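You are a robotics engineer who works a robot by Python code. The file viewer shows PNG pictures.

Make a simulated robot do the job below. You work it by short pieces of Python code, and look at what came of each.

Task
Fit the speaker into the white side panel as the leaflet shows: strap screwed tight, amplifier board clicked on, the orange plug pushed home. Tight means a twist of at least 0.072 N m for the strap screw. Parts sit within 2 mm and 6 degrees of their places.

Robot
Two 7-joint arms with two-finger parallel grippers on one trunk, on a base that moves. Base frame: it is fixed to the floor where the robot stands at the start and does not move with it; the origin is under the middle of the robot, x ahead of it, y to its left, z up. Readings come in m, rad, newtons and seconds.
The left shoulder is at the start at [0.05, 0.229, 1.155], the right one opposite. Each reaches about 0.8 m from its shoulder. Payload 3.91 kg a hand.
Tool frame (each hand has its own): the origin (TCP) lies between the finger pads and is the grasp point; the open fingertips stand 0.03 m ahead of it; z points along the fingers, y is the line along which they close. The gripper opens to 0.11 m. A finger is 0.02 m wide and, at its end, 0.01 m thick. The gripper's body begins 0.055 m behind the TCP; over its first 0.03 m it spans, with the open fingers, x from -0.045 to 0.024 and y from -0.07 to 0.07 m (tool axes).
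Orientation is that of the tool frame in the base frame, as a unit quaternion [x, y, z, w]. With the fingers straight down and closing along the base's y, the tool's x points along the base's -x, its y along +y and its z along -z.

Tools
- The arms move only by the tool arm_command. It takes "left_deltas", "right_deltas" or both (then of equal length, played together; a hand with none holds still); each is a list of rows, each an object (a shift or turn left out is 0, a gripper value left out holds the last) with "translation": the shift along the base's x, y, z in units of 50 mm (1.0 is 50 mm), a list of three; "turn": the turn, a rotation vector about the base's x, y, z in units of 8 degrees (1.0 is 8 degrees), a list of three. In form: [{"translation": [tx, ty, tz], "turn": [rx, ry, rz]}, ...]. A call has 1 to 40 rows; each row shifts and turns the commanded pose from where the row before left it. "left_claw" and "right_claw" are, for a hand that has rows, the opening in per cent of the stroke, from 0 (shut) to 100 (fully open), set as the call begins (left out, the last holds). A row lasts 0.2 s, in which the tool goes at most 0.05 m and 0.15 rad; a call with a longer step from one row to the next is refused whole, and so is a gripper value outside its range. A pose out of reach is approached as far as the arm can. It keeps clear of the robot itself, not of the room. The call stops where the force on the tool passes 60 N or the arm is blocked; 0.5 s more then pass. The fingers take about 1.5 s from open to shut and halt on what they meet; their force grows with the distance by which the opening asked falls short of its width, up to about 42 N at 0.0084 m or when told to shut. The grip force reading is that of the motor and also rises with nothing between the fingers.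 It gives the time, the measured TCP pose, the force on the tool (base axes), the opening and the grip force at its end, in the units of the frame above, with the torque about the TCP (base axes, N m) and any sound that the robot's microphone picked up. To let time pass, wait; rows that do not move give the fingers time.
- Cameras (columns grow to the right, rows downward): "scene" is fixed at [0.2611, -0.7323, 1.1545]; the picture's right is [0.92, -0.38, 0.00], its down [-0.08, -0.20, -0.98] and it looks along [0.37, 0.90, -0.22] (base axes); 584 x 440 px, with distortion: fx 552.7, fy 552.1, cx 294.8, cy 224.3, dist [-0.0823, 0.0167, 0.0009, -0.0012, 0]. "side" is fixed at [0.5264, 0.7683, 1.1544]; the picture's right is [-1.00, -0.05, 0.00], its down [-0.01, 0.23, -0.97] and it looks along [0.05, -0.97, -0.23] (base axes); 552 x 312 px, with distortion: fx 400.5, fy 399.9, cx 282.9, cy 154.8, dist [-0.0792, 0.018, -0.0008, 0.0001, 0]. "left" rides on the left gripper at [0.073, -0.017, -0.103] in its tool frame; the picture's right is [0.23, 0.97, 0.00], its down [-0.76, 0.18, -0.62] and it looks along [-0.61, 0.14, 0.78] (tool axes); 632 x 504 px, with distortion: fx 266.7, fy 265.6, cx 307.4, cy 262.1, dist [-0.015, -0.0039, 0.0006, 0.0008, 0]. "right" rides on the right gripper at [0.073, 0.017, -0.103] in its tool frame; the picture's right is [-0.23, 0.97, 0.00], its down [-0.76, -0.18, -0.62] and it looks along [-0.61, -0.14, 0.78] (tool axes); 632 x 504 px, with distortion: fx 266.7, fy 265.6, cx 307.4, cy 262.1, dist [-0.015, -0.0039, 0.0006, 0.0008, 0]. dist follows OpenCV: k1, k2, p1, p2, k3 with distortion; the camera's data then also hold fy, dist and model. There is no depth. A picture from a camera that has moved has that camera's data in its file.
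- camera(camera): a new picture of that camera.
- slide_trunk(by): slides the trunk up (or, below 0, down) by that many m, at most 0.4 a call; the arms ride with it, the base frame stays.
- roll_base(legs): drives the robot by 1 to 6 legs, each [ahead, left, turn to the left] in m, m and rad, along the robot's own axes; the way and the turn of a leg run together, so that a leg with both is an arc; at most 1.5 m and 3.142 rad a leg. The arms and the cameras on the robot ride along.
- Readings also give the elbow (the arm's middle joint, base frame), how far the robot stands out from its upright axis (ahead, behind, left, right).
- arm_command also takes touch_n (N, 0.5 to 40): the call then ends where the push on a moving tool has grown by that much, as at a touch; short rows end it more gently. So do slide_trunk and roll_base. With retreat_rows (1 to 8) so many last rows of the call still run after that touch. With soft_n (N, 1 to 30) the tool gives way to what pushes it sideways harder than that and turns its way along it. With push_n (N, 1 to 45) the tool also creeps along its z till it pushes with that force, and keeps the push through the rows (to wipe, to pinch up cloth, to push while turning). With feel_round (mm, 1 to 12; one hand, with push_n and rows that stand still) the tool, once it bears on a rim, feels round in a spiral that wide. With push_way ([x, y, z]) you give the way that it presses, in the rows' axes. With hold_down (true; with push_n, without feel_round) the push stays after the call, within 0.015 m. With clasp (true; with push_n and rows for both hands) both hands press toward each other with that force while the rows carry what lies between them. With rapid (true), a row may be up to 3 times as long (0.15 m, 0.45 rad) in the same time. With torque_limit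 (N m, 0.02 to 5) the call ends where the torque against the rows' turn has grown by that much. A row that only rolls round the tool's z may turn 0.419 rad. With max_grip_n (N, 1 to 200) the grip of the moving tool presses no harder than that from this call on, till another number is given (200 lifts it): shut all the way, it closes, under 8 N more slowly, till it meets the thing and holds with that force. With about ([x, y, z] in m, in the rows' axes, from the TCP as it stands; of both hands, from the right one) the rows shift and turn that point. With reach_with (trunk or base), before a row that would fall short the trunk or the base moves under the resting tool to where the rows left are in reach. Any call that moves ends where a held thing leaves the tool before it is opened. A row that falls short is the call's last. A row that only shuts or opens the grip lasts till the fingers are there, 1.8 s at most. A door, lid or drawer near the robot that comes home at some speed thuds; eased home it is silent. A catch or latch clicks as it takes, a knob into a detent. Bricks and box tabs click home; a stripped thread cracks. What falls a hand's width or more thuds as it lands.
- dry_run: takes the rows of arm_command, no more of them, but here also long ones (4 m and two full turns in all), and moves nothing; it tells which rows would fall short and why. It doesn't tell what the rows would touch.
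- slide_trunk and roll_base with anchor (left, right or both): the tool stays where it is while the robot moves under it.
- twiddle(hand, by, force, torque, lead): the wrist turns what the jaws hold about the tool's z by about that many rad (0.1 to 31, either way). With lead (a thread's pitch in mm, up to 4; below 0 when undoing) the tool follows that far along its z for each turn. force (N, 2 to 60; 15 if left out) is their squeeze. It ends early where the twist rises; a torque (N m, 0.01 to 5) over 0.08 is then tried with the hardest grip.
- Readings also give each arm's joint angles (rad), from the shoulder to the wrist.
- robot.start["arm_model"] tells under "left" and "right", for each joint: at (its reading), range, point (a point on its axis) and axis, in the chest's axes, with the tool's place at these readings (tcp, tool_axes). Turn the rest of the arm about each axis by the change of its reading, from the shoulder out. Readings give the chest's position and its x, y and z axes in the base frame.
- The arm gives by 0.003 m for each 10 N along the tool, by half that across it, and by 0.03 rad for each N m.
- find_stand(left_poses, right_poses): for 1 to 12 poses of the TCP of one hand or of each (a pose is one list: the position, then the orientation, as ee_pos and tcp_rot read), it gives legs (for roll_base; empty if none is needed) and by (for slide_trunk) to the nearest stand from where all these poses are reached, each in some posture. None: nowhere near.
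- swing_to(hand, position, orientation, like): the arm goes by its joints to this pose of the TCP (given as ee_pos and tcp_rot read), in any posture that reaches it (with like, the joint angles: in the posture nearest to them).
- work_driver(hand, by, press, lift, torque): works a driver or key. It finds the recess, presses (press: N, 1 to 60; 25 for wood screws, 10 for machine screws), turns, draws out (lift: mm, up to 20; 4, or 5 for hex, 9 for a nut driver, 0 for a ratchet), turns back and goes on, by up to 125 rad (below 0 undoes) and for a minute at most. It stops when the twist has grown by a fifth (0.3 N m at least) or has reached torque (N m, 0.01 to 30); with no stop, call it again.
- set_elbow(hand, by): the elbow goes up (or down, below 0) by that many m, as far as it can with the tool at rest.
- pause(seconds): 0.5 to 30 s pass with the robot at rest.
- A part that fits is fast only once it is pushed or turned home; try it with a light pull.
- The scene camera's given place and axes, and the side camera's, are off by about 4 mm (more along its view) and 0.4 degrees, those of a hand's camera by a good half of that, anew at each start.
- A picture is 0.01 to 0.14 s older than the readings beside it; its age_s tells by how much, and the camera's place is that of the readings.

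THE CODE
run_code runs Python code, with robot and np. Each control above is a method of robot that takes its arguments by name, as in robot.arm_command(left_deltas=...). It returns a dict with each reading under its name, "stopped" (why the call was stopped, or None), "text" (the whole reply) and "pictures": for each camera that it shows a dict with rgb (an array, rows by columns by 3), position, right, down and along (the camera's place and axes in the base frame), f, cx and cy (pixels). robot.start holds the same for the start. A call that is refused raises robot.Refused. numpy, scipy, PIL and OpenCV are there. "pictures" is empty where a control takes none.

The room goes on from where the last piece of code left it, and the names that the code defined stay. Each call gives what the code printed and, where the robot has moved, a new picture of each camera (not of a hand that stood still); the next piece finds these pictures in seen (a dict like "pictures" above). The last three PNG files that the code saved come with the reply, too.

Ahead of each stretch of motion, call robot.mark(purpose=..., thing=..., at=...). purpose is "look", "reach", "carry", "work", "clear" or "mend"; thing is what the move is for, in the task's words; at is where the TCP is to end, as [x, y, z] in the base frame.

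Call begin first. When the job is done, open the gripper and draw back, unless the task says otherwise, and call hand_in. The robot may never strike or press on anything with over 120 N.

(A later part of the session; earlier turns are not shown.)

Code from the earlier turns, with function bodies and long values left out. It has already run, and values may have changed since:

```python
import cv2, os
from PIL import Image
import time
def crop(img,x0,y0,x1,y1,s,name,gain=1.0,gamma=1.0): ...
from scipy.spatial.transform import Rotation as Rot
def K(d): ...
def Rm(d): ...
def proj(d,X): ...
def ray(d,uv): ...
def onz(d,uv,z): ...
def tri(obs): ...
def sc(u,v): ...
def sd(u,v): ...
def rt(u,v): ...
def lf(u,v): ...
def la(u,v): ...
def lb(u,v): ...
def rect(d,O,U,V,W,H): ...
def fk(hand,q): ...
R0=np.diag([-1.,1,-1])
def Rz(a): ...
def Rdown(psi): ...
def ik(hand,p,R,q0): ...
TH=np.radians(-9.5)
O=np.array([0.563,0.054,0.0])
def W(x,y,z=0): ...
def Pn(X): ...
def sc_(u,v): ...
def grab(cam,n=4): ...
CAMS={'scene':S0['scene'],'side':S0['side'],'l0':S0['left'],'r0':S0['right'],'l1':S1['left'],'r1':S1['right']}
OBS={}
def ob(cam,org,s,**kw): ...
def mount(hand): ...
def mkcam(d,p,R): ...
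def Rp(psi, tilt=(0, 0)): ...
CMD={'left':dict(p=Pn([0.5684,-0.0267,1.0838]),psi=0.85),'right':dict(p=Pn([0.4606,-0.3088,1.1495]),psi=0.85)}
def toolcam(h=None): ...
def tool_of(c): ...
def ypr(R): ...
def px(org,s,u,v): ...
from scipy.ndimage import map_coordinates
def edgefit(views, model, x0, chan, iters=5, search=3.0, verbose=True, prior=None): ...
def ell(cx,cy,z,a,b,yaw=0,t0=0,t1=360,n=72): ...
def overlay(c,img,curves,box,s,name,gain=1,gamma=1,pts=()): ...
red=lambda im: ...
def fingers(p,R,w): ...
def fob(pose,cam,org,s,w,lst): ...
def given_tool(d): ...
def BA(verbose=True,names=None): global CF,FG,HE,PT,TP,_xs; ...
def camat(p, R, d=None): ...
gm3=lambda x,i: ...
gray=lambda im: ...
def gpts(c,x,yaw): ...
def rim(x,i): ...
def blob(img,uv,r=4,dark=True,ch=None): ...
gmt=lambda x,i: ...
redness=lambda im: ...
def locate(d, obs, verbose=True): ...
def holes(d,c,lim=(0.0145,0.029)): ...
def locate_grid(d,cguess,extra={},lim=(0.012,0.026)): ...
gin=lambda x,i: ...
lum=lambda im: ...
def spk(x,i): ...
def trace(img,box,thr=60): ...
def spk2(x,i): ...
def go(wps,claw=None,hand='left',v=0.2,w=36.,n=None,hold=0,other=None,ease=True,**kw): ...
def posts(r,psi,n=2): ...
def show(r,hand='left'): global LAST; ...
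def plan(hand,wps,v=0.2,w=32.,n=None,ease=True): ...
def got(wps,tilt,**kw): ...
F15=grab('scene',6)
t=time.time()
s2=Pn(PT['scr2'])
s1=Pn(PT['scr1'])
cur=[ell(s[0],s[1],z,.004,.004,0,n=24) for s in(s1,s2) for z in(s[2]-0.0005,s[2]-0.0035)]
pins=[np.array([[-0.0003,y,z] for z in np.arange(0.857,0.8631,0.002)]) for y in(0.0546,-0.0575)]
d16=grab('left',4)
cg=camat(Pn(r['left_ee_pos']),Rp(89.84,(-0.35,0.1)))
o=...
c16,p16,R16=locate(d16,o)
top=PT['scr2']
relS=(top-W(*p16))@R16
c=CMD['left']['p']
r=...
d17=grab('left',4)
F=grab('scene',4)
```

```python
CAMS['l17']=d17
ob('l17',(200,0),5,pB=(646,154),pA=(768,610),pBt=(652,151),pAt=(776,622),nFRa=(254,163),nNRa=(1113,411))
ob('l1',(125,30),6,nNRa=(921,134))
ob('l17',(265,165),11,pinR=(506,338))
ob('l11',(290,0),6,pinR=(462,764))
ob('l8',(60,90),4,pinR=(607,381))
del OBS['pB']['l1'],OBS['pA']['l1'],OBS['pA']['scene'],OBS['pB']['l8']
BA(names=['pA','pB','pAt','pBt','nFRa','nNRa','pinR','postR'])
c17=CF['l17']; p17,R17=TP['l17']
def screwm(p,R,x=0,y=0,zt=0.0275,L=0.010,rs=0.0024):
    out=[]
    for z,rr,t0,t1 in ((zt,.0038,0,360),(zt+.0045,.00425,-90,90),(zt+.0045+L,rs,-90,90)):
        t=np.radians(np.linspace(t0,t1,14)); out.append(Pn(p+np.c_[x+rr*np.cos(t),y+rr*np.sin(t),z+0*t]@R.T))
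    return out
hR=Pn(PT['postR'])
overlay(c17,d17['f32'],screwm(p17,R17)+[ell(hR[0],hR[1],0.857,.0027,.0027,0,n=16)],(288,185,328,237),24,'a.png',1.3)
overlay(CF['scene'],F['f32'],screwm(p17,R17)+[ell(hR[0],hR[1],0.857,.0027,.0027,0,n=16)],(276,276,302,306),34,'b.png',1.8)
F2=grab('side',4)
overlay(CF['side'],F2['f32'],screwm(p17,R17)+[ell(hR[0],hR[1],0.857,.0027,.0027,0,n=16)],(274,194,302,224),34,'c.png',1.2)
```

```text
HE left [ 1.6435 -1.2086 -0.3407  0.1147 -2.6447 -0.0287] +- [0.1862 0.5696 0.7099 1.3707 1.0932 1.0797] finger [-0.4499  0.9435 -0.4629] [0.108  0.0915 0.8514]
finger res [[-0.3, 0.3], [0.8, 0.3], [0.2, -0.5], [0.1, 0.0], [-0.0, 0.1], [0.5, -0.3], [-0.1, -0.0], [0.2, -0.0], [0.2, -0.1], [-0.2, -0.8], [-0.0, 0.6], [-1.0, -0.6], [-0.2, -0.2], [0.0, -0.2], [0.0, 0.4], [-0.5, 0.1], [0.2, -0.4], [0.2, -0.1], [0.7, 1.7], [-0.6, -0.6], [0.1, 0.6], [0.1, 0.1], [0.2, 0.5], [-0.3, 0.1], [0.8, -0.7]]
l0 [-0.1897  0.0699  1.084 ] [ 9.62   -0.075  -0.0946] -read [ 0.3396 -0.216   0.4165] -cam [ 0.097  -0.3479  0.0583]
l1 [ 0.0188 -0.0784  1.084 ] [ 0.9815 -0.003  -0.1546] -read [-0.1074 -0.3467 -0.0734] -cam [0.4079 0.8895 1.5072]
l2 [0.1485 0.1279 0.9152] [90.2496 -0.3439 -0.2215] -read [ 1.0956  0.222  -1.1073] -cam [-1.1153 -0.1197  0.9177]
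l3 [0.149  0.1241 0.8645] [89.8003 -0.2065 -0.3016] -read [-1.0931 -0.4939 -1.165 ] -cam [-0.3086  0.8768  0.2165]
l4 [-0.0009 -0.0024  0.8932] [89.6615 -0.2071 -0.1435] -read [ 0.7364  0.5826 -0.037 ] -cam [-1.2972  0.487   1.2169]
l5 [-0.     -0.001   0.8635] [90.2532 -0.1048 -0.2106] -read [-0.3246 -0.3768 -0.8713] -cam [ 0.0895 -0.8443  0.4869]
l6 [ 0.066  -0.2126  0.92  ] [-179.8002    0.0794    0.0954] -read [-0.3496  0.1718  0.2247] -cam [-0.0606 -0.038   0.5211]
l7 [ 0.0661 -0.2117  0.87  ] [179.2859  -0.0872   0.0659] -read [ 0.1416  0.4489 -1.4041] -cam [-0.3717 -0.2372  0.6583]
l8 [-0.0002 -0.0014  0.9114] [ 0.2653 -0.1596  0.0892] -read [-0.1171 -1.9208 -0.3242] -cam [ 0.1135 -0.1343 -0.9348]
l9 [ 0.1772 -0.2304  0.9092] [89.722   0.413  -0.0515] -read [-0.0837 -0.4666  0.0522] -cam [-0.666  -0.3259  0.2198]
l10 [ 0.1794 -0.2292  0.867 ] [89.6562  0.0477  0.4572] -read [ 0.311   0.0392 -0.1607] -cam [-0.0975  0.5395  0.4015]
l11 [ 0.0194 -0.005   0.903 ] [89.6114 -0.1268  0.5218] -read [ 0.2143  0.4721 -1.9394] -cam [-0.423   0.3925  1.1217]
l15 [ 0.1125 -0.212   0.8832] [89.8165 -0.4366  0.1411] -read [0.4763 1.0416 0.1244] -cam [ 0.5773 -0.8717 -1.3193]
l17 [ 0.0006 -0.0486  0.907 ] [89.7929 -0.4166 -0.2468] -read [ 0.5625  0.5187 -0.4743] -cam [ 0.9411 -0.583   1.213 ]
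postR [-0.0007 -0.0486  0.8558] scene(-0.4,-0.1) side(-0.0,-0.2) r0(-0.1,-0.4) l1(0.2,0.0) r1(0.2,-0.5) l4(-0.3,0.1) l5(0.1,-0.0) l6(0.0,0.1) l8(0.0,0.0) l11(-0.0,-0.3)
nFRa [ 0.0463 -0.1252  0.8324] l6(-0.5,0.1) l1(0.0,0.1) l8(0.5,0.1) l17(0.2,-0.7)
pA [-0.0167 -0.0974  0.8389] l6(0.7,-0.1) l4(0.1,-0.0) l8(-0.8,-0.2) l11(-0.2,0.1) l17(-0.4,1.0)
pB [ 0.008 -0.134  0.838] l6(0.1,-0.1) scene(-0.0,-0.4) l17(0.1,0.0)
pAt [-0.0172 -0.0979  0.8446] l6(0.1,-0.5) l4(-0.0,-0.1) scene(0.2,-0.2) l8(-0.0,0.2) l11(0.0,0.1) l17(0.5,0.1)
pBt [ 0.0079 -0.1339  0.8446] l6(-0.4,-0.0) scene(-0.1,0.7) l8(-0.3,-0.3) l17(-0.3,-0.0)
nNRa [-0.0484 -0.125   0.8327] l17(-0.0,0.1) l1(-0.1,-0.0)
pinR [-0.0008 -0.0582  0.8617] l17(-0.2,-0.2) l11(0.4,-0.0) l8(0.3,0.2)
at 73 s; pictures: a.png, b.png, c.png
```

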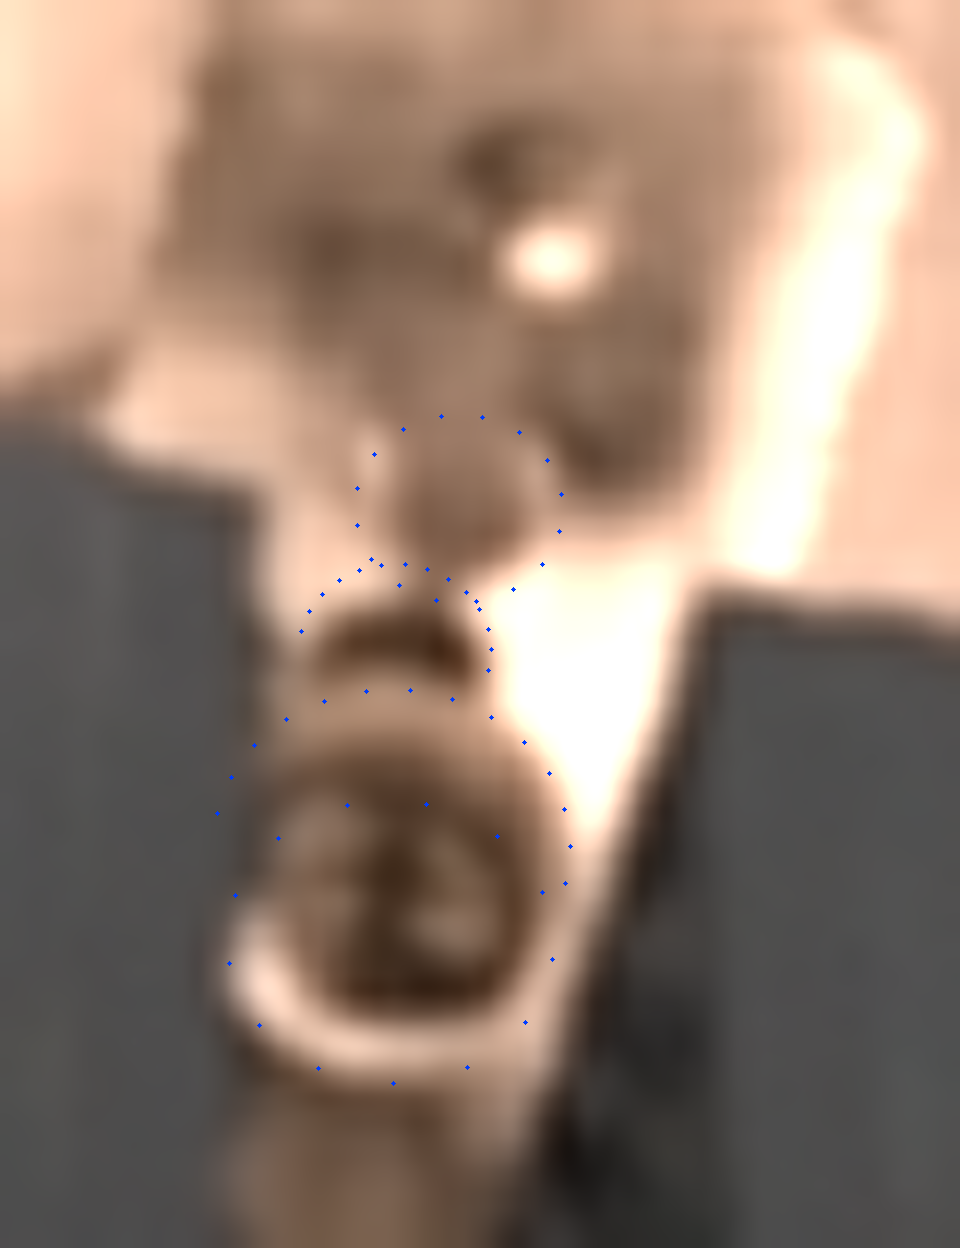

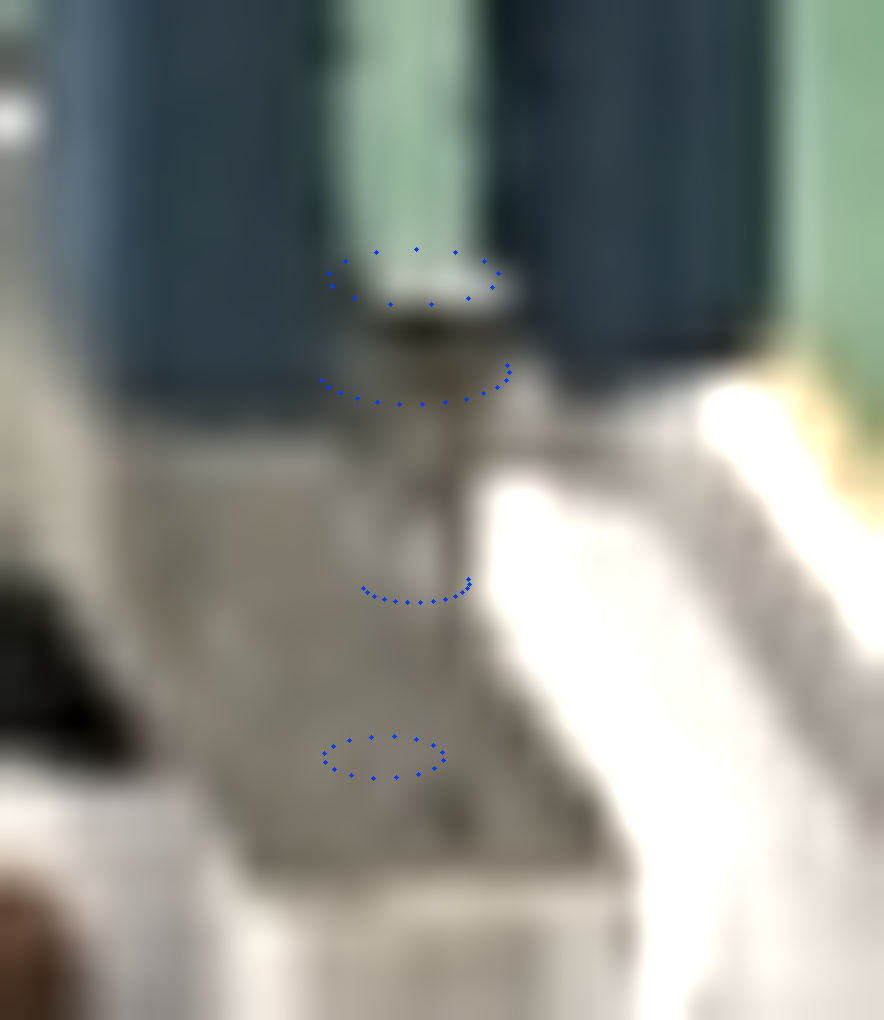

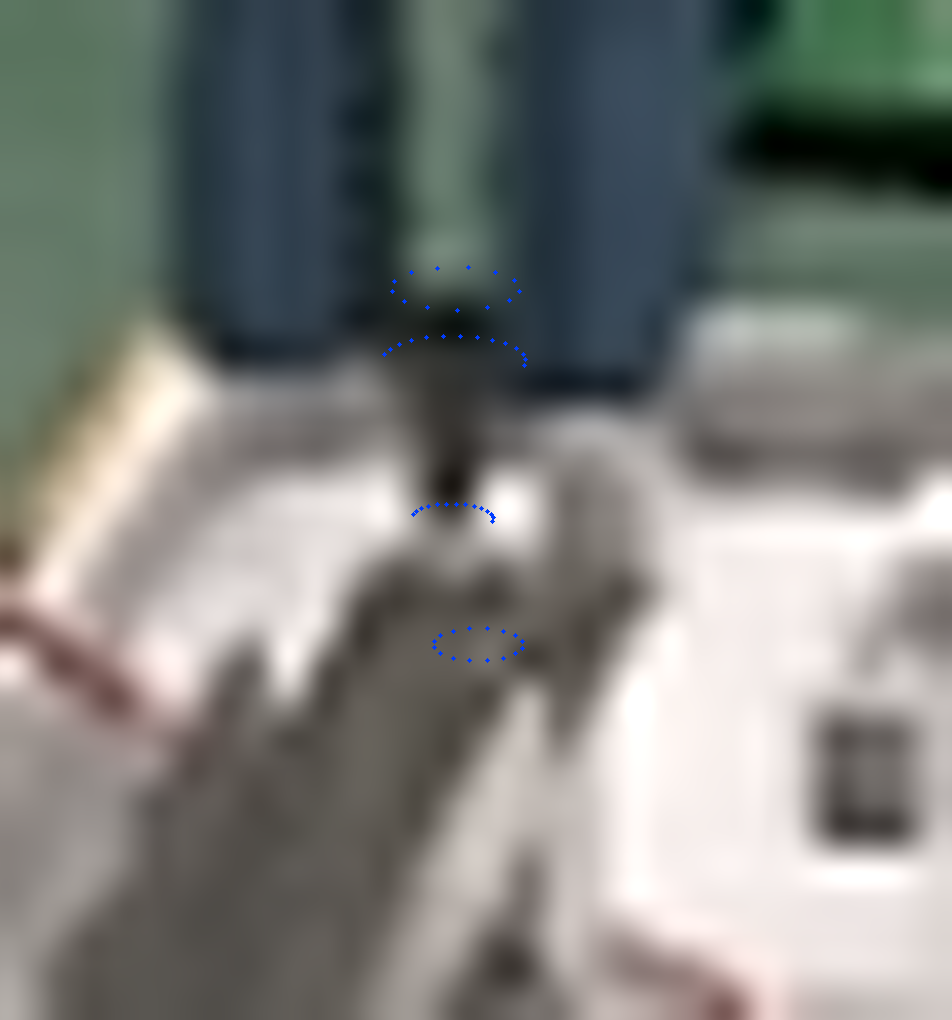

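```python
def patch_track(d0,c0,d1,c1g,X,h=9):
    # where point X (seen in picture d0, camera c0) is in picture d1; planar warp from the guessed camera, then match
    g0=d0['f32'].mean(2); g1=d1['f32'].mean(2); u1=proj(c1g,X)[0]; S=5; up=4
    ss=np.arange(-h,h+.01,1/up); xx,yy=np.meshgrid(ss,ss)
    q=proj(c0,onz(c1g,np.c_[u1[0]+xx.ravel(),u1[1]+yy.ravel()],X[2]))
    T=map_coordinates(g0,[q[:,1],q[:,0]],order=3,mode='nearest').reshape(xx.shape).astype(np.float32)
    ss=np.arange(-h-S,h+S+.01,1/up); xx,yy=np.meshgrid(ss,ss)
    I=map_coordinates(g1,[u1[1]+yy,u1[0]+xx],order=3,mode='nearest').astype(np.float32)
    m=cv2.matchTemplate(I,T,cv2.TM_CCOEFF_NORMED); y,x=np.unravel_index(m.argmax(),m.shape)
    dx=dy=0
    if 0<x<m.shape[1]-1 and 0<y<m.shape[0]-1:
        dx=(m[y,x-1]-m[y,x+1])/2/(m[y,x-1]+m[y,x+1]-2*m[y,x]); dy=(m[y-1,x]-m[y+1,x])/2/(m[y-1,x]+m[y+1,x]-2*m[y,x])
    return u1+np.array([x+dx,y+dy])/up-S,m.max()
def relocate(d,d0,c0,names,verbose=True):
    g=given_tool(d); cg=camat(Pn((g[0]+d['tcp'])/2),g[1])
    for it in range(2):
        o={}
        for k in names:
            u=proj(cg,PT[k])[0]
            if not(10<u[0]<622 and 10<u[1]<300): continue
            uv,sc_=patch_track(d0,c0,d,cg,PT[k])
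            if sc_>0.7: o[k]=uv
        cg,p,R=locate(d,o,verbose=(verbose and it==1))
    if verbose: print('   used',list(o))
    return cg,p,R
for k,uv,z in (('ribF',px((200,0),5,506,553),0.8385),('ribN',px((200,0),5,886,208),0.8385),('ribN2',px((200,0),5,836,388),0.8385),('plugc',(186,107),0.8413),('holdc',(76,71),0.831)):
    PT[k]=onz(c17,uv,z)
RN=['pA','pB','nFRa','nNRa','ribF','ribN','ribN2','plugc','holdc']
c=CMD['left']['p']
r=go([(c[0]-0.0015,c[1]+0.0003,0.9003,90)],v=0.015)
d18=grab('left',3); c18,p18,R18=relocate(d18,d17,c17,RN)
tip=Pn(W(*p18)+R18@[0,0,0.042]); print('tip-hole mm',(tip-hR)*1e3)
overlay(c18,d18['f32'],[ell(hR[0],hR[1],0.857,.0027,.0027,0,n=16)],(288,185,328,237),22,'a.png',1.3)
```

```text
t 74.6 | P [-0.0007 -0.0487  0.9006] yaw,tx,ty [89.93 -0.22 -0.26] F [-0.  -0.5 -0.3] T [ 0.   -0.01  0.  ] w 0.0082 gf 11.4
    left joints allow a turn about the tool's z of: [2.618, -3.316]
   cmd [-0.002  -0.0482  0.9003 90.    ] read-cmd mm [ 1.3 -0.5  0.3]
tool [-0.0005 -0.0482  0.9013] [89.8765 -0.29   -0.2799] res [[-0.0, 0.1], [-0.0, 0.2], [0.0, 0.2], [-0.1, -0.1], [-0.1, 0.3], [0.0, -0.1], [0.2, -0.5], [0.1, -0.1], [-0.1, -0.1]]
   used ['pA', 'pB', 'nFRa', 'nNRa', 'ribF', 'ribN', 'ribN2', 'plugc', 'holdc']
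tip-hole mm [0.4012 0.6173 3.5017]
at 75 s; pictures: scene, left, side, a.png
```

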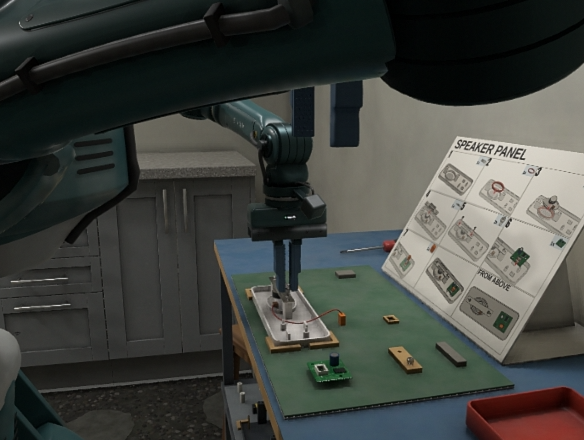

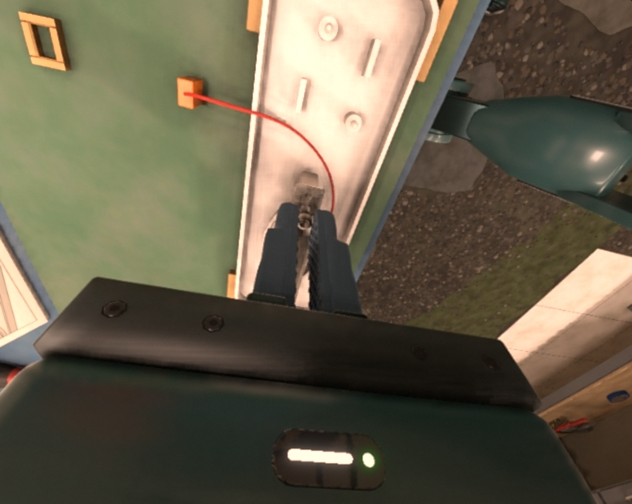

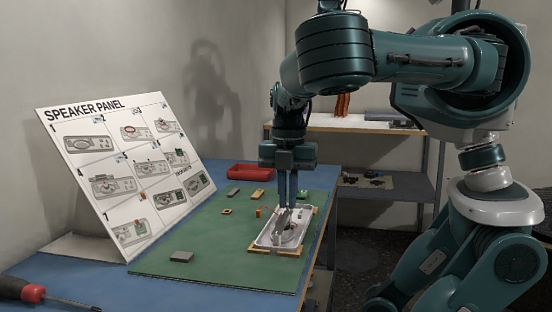

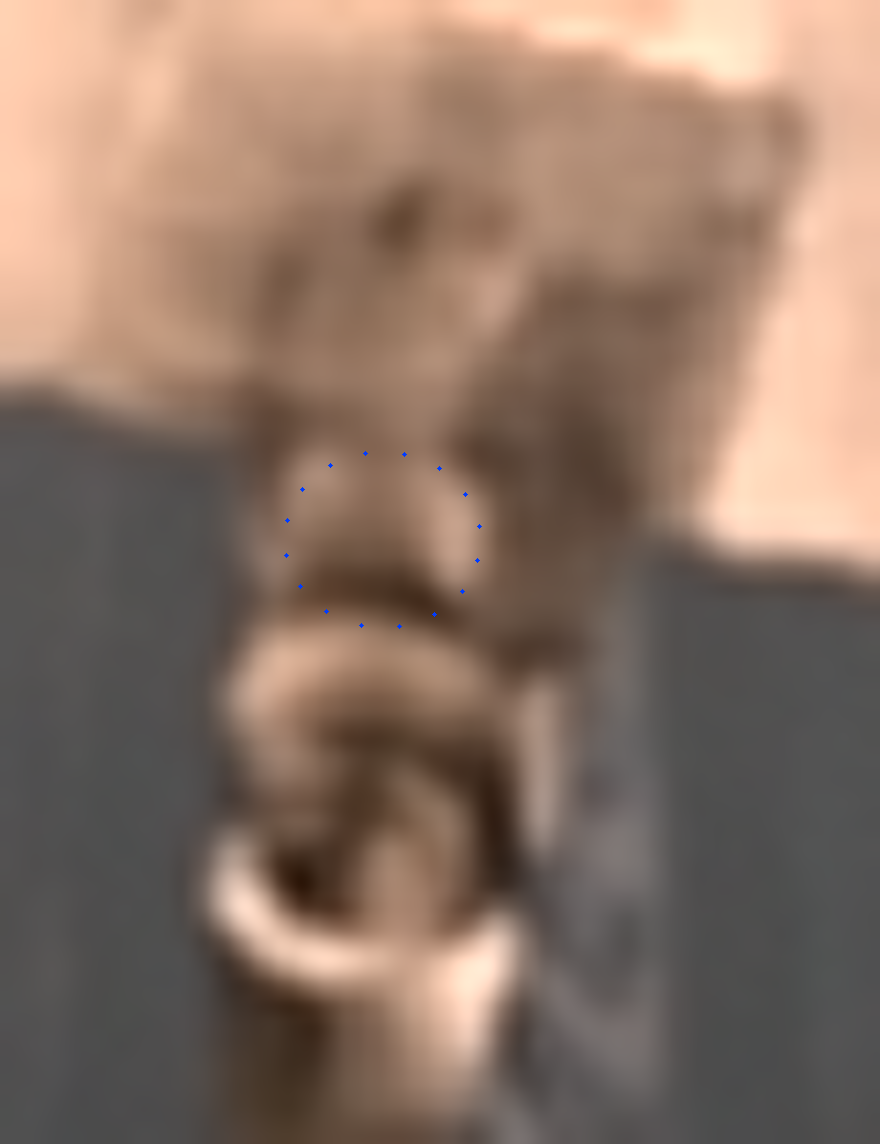

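```python
def ypr(R): return Rot.from_matrix(Rz(-TH)@R@R0.T).as_euler('zxy',degrees=True)
c=CMD['left']['p']
robot.mark(purpose='carry',thing='strap screw',at=W(-0.0007,-0.0486,0.893).tolist())
r=go([(c[0]-0.0003,c[1]-0.0006,0.8990,90),(c[0]-0.0003,c[1]-0.0006,0.8885,90)],v=0.008,ease=False,touch_n=3)
d19=grab('left',3); c19,p19,R19=relocate(d19,d17,c17,RN)
tip=Pn(W(*p19)+R19@[0,0,0.042]); print('tip-hole mm',(tip-hR)*1e3)
overlay(c19,d19['f32'],[ell(hR[0],hR[1],0.857,.0027,.0027,0,n=16)],(288,185,328,237),22,'a.png',1.3)
F=grab('scene',4); overlay(CF['scene'],F['f32'],screwm(W(*p19),R19)[:2],(276,276,302,306),30,'b.png',1.8)
F2=grab('side',4); overlay(CF['side'],F2['f32'],screwm(W(*p19),R19)[:2],(274,194,302,224),30,'c.png',1.5)
```

```text
t 76.7 | P [-0.0008 -0.0484  0.8941] yaw,tx,ty [89.93  0.26 -0.22] F [ 0.3  0.  -0.7] T [ 0.   -0.01  0.01] w 0.0082 gf 11.9
    left joints allow a turn about the tool's z of: [2.618, -3.316] / stopped in row 8 (left hand): the force on the tool changed by as much as was asked; the commanded pose now lies on the row's line, as far along as the tool got
   cmd on line [-0.0023 -0.0488  0.8941]
tool [-0.0011 -0.0486  0.8932] [89.912   0.3386 -0.352 ] res [[-0.1, -0.1], [-0.1, -0.2], [0.2, 0.6], [-0.3, 0.7], [-0.3, 0.4], [0.2, -0.7], [0.2, -0.6], [0.2, 0.1], [-0.1, -0.1]]
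   used ['pA', 'pB', 'nFRa', 'nNRa', 'ribF', 'ribN', 'ribN2', 'plugc', 'holdc']
tip-hole mm [-0.165   0.2035 -4.5608]
at 77 s; pictures: scene, left, side, a.png, b.png, c.png
```

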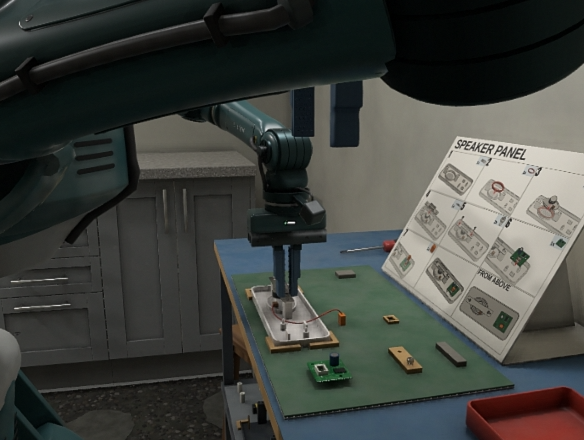

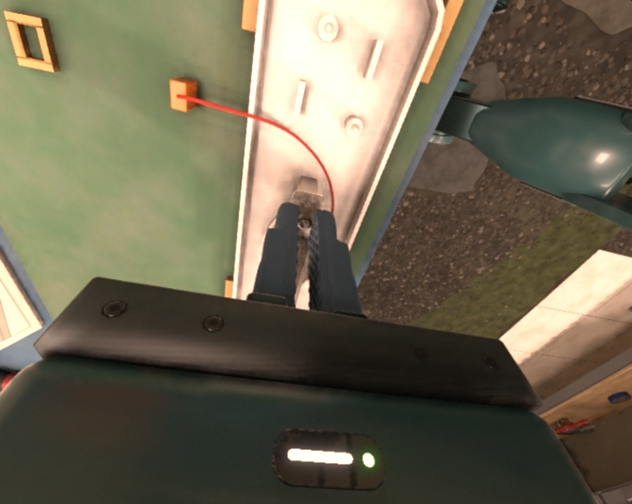

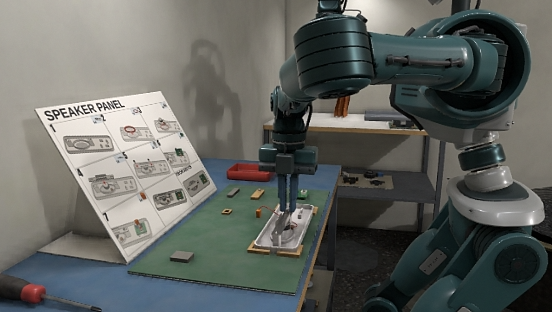

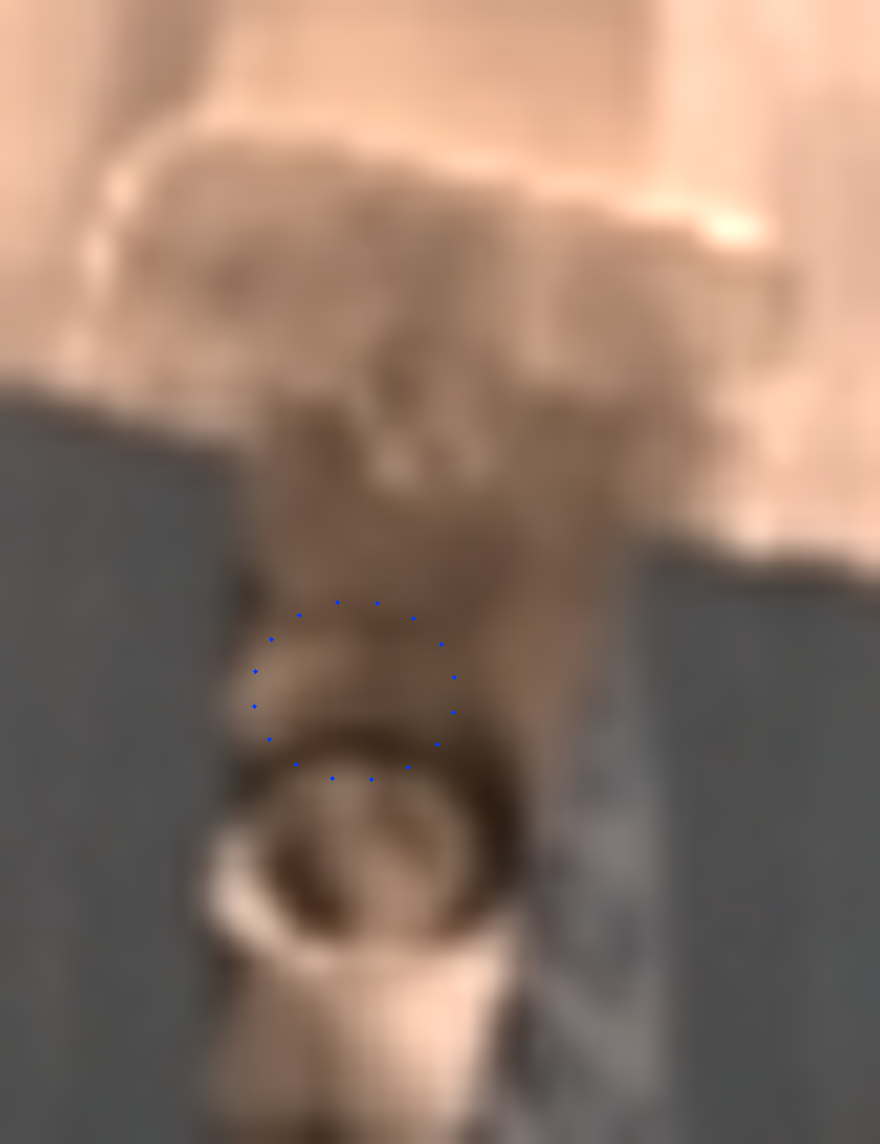

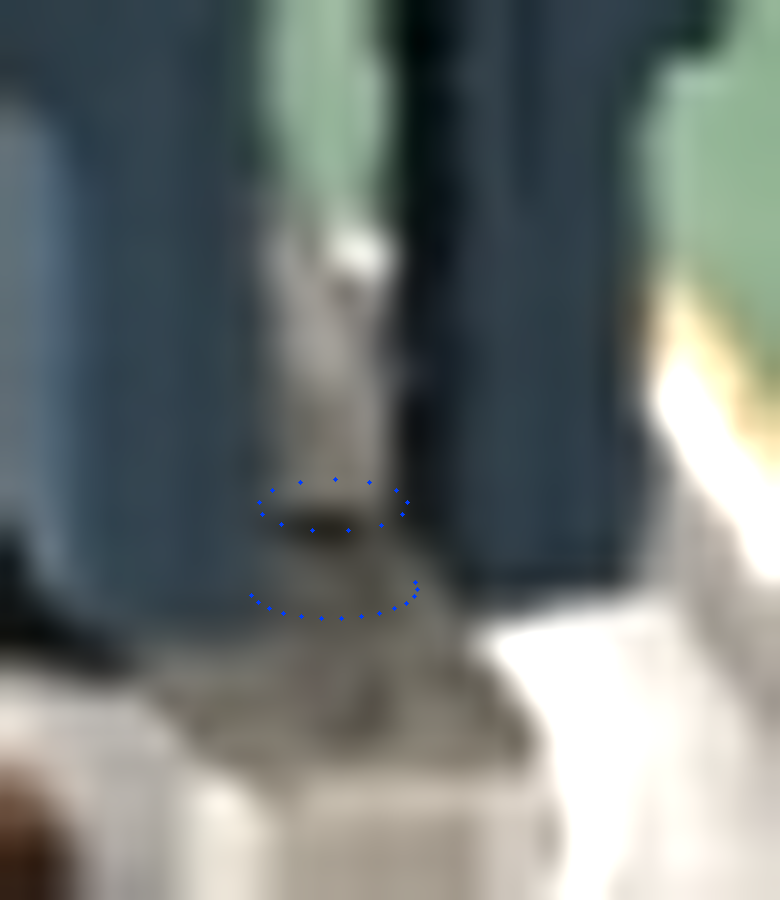

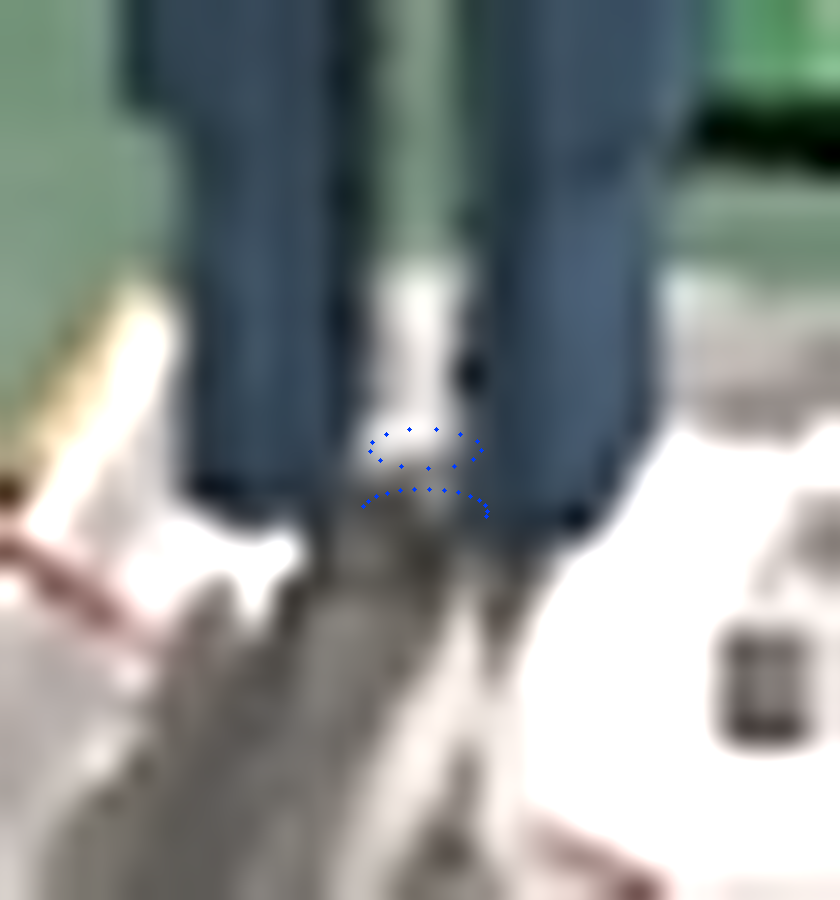

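```python
c=CMD['left']['p']
robot.mark(purpose='work',thing='strap screw',at=W(-0.0007,-0.0486,0.892).tolist())
r=go([(c[0]+0.0004,c[1],c[2]-0.0012,90)],n=1,hold=2)
d20=grab('left',2); c20,p20,R20=relocate(d20,d17,c17,RN)
if r['left_wrist_force'][2]>1.5:
    r=robot.twiddle(hand='left',by=6.3,force=15,torque=0.075,lead=0.8); show(r); print(r['text'])
    d21=grab('left',4)
    crop(d21['f32'],255,165,365,285,9,'a.png',1.4)
    F=grab('scene',4); crop(F['f32'],270,276,310,312,26,'b.png',1.8)
    F2=grab('side',4); crop(F2['f32'],270,194,310,228,26,'c.png',1.4)
```

```text
t 77.4 | P [-0.0008 -0.0484  0.894 ] yaw,tx,ty [89.93  0.26 -0.22] F [-0.3  0.4  3. ] T [-0.02  0.04 -0.04] w 0.0082 gf 11.9
    left joints allow a turn about the tool's z of: [2.618, -3.316]
   cmd [-0.0019 -0.0488  0.8929 90.    ] read-cmd mm [1.1 0.4 1.1]
tool [-0.0011 -0.0486  0.8932] [89.9035  0.3333 -0.3472] res [[-0.1, -0.1], [-0.1, -0.2], [0.3, 0.6], [-0.3, 0.6], [-0.3, 0.5], [0.2, -0.8], [0.1, -0.3], [0.1, 0.1], [-0.0, -0.1]]
   used ['pA', 'pB', 'nFRa', 'nNRa', 'ribF', 'ribN', 'ribN2', 'plugc', 'holdc']
t 100.8 | P [-0.0009 -0.0498  0.8927] yaw,tx,ty [88.21  0.44 -0.54] F [-0.3  0.2  0.1] T [0.06 0.01 0.02] w 0.0148 gf 0.1
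    fingers rolled: 6.301 / strokes: 4
clock: 100.8
left_ee_pos: [0.5539, 0.005, 0.8927]
left_tcp_rot: [-0.634, 0.773, -0.001, 0.006]
left_wrist_force: [-0.3, 0.3, 0.1]
left_mean force: [0.17, 0.05, -0.11]
left_torque: [0.06, 0.0, 0.02]
left_gripper_width: 0.0148
left_finger_force: 0.1
left_joint angles: [1.276, 0.899, -1.499, 2.142, -1.822, 1.539, -0.375]
left_elbow: [0.4803, 0.2958, 1.0989]
right_ee_pos: [0.4606, -0.3089, 1.1495]
right_tcp_rot: [0.076, 0.997, 0.001, 0.0]
right_wrist_force: [-0.4, 0.2, 0.0]
right_mean force: [0.06, 0.01, 0.03]
right_torque: [0.01, -0.04, 0.01]
right_gripper_width: 0.1101
right_finger_force: 0.0
right_joint angles: [1.721, 0.679, -1.07, 2.096, -1.138, 2.007, -1.593]
right_elbow: [0.396, -0.5687, 1.2072]
trunk travel left (down, up): [-0.375, 0.128]
robot x, y, heading: [0.1648, -0.1204, -0.152]
stands out: [0.424, 0.295, 0.519, 0.479]
chest position: [0.1619, -0.1208, 1.1575]
chest axes: [[0.9887, -0.1502, 0.0], [0.1502, 0.9887, 0.0], [0.0, 0.0, 1.0]]
stops so far: 1
fingers rolled: 6.301
strokes: 4
at 101 s; pictures: scene, left, side, a.png, b.png, c.png
```

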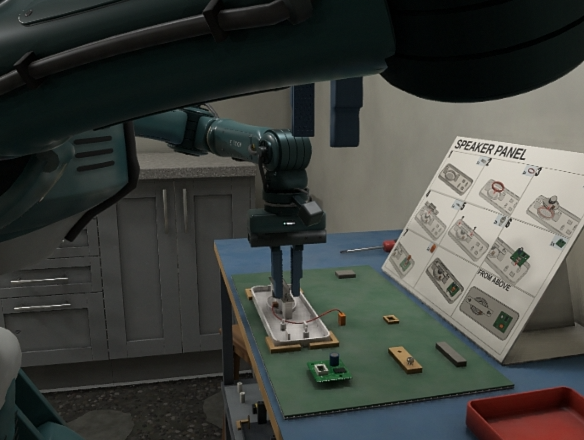

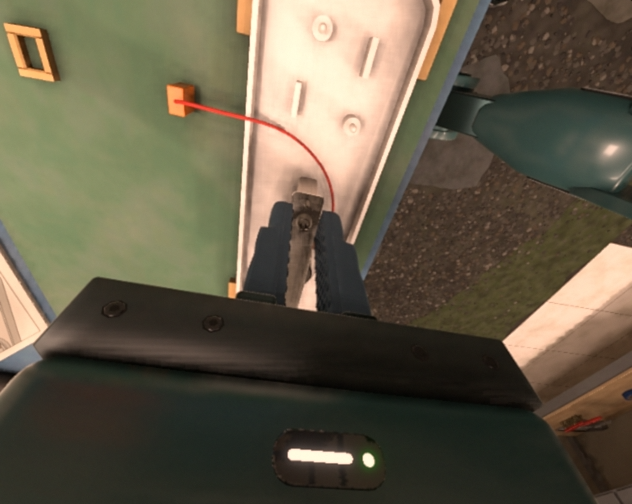

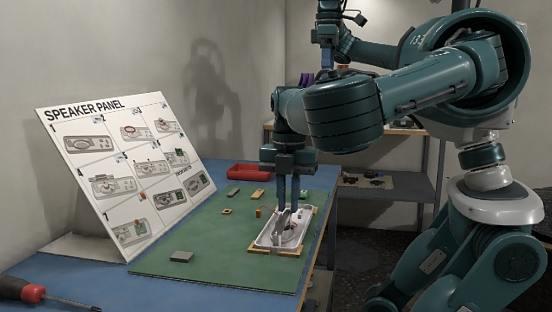

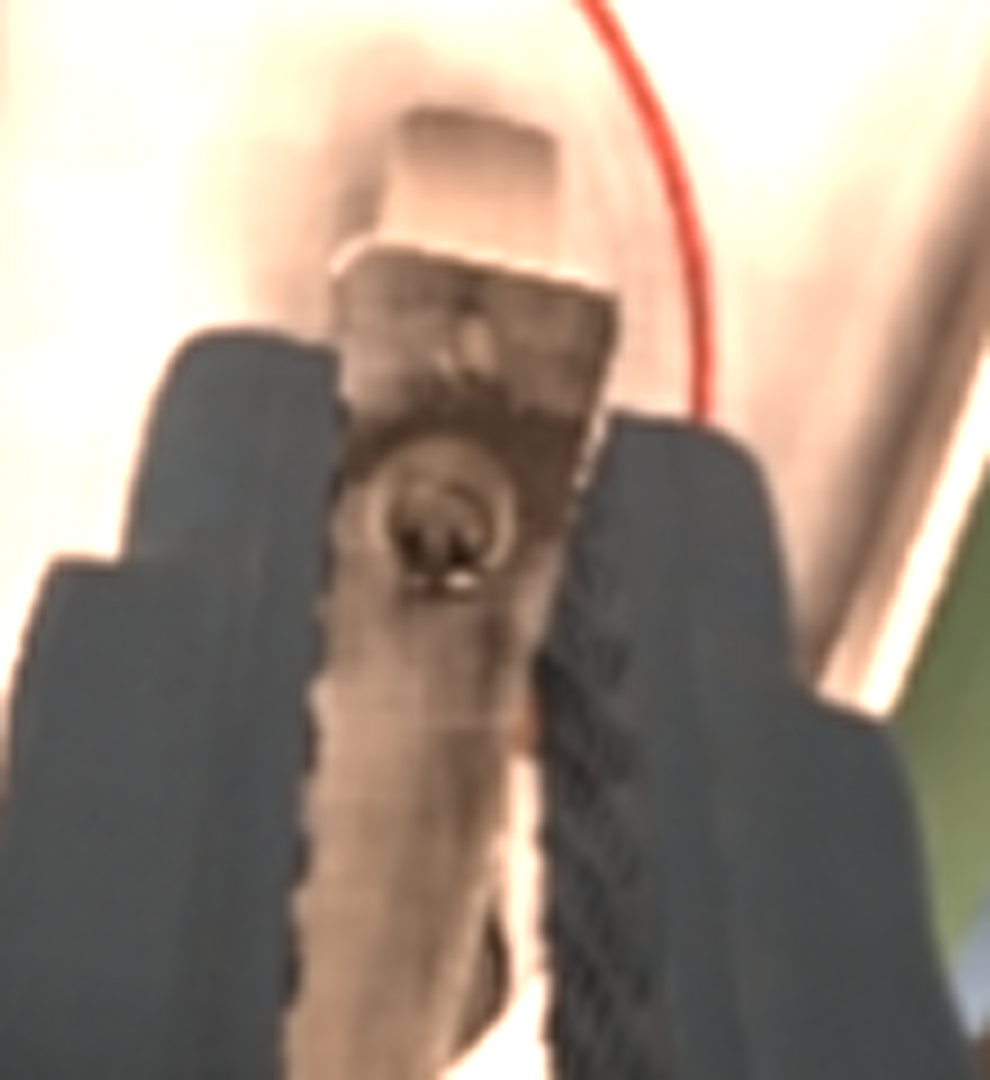

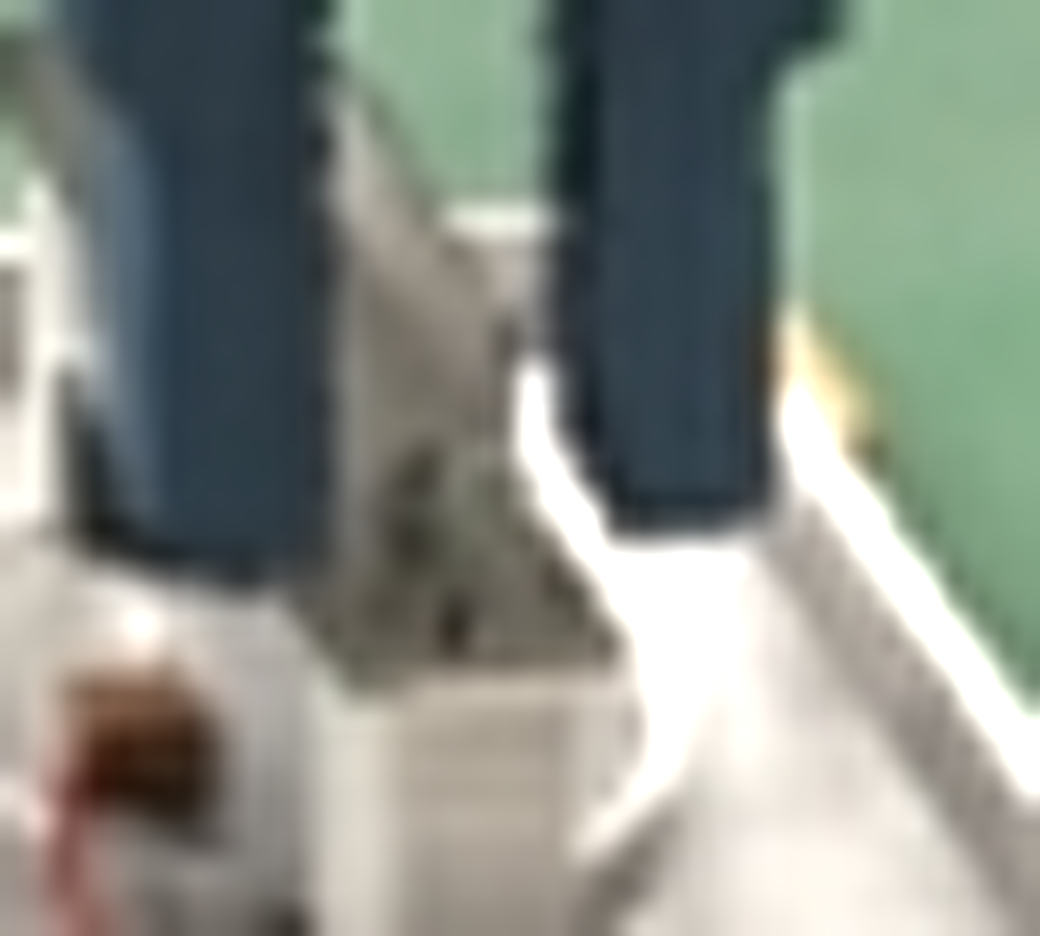

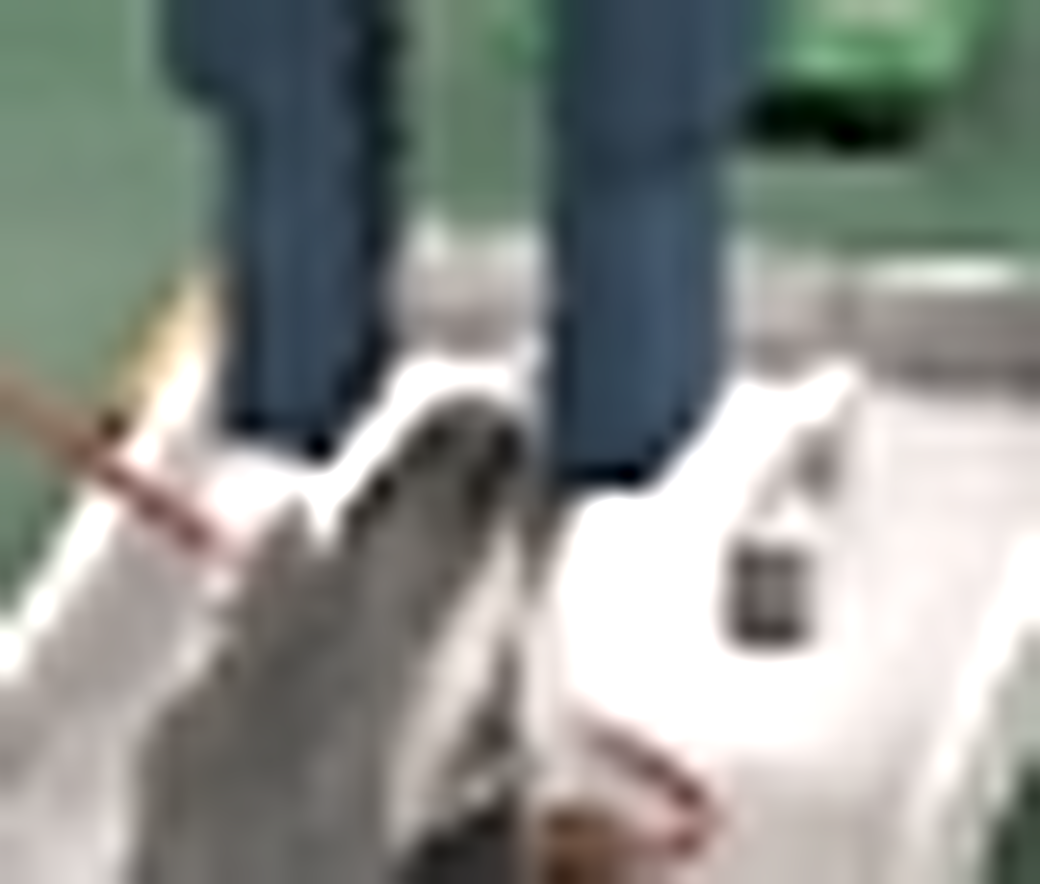

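```python
RP=['pA','pB','ribF','ribN','ribN2']
# make the reference features consistent with picture l17
for k in ('pA','pB'): PT[k+'_']=onz(c17,proj(c17,PT[k])[0],0.8385)
RP=['pA_','pB_','ribF','ribN','ribN2']
def headcurves(h,ztop,H=0.0045):
    return [ell(h[0],h[1],ztop,.0039,.0039,0,0,180,10),ell(h[0],h[1],ztop-H,.00425,.00425,0,180,360,10)]
def ortho(c,img,ctr,z,half=0.014,N=560,gain=1.5):
    ss=np.linspace(-half,half,N); xx,yy=np.meshgrid(-ss,ss)
    q=proj(c,O+np.c_[ctr[0]+xx.ravel(),ctr[1]+yy.ravel(),0*xx.ravel()+z]@Rz(TH).T).astype(np.float32)
    a=cv2.remap(img,q[:,0].reshape(N,N),q[:,1].reshape(N,N),cv2.INTER_CUBIC)
    a=np.ascontiguousarray(np.clip(a*gain,0,255).astype(np.uint8)); s=N/2/half
    for m in range(-12,13,2):
        p=int(N/2+m*1e-3*s); cv2.line(a,(N//2-4,p),(N//2+4,p),(0,80,255),1); cv2.line(a,(p,N//2-4),(p,N//2+4),(0,80,255),1)
    return a
c21,p21,R21=relocate(d21,d17,c17,RP); _=relocate(d21,d17,c17,['nFRa','nNRa','plugc','holdc'])
c20,p20,R20=relocate(d20,d17,c17,RP)
Image.fromarray(np.concatenate([ortho(c20,d20['f32'],hR,0.866),ortho(c21,d21['f32'],hR,0.866)],1)).save('a.png')
```

```text
tool [-0.0012 -0.049   0.8929] [88.2466  0.3616 -0.5309] res [[0.1, -0.1], [0.2, -0.1], [-0.2, 0.5], [-0.1, 0.1], [-0.1, -0.2]]
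   used ['pA_', 'pB_', 'ribF', 'ribN', 'ribN2']
tool [-0.0012 -0.0488  0.8926] [88.1561  0.3726 -0.5407] res [[0.1, 0.2], [0.0, 0.1], [-0.1, -0.1], [-0.1, -0.0]]
   used ['nFRa', 'nNRa', 'plugc', 'holdc']
tool [-0.001  -0.0487  0.894 ] [89.938   0.3036 -0.3516] res [[-0.1, -0.1], [0.0, 0.3], [-0.1, 0.5], [0.1, -0.2], [0.0, -0.2]]
   used ['pA_', 'pB_', 'ribF', 'ribN', 'ribN2']
at 101 s; pictures: a.png
```

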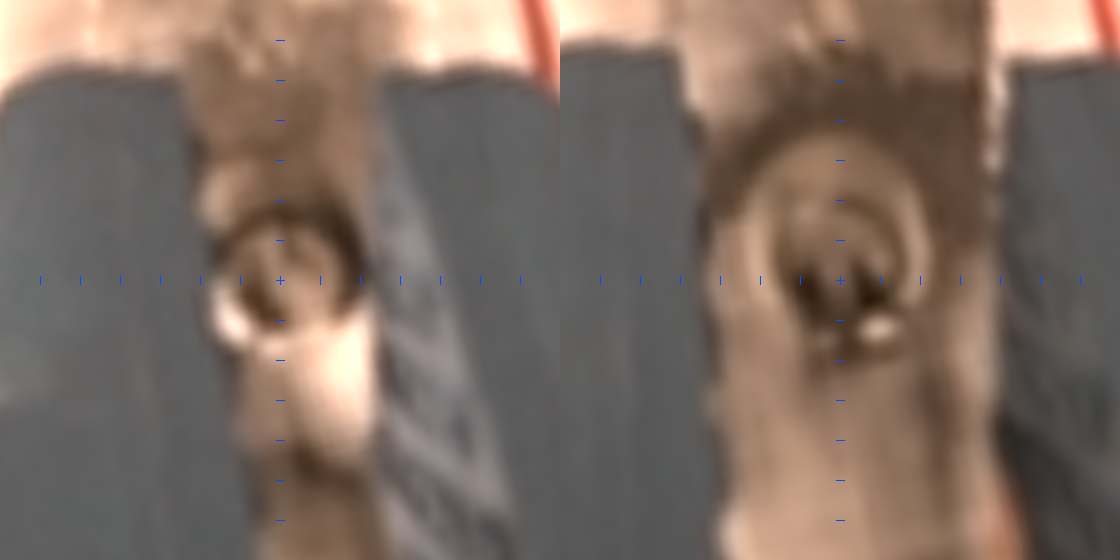

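```python
r=robot.twiddle(hand='left',by=12.6,force=15,torque=0.075,lead=0.6); show(r); print(r['left_elbow'],r['left_joint angles'])
d22=grab('left',4); c22,p22,R22=relocate(d22,d17,c17,RP)
Image.fromarray(np.concatenate([ortho(c21,d21['f32'],hR,0.866),ortho(c22,d22['f32'],hR,0.866)],1)).save('a.png')
F=grab('scene',4); crop(F['f32'],270,276,310,312,26,'b.png',1.8)
F2=grab('side',4); crop(F2['f32'],270,194,310,228,26,'c.png',1.4)
```

```text
t 143.9 | P [-0.0009 -0.049   0.8918] yaw,tx,ty [85.69  1.01 -0.77] F [-0.1 -0.1 -0.6] T [ 0.02  0.   -0.04] w 0.0148 gf 0.1
    fingers rolled: 12.601 / strokes: 6
[0.4663, 0.2921, 1.0523] [1.026, 0.864, -1.216, 2.145, -1.922, 1.7, -0.466]
tool [-0.0012 -0.0483  0.8919] [85.6318  0.7523 -0.8915] res [[0.0, -0.3], [0.4, -0.2], [-0.1, 0.5], [-0.1, 0.0], [-0.2, 0.2]]
   used ['pA_', 'pB_', 'ribF', 'ribN', 'ribN2']
at 144 s; pictures: scene, side, a.png, b.png, c.png
```

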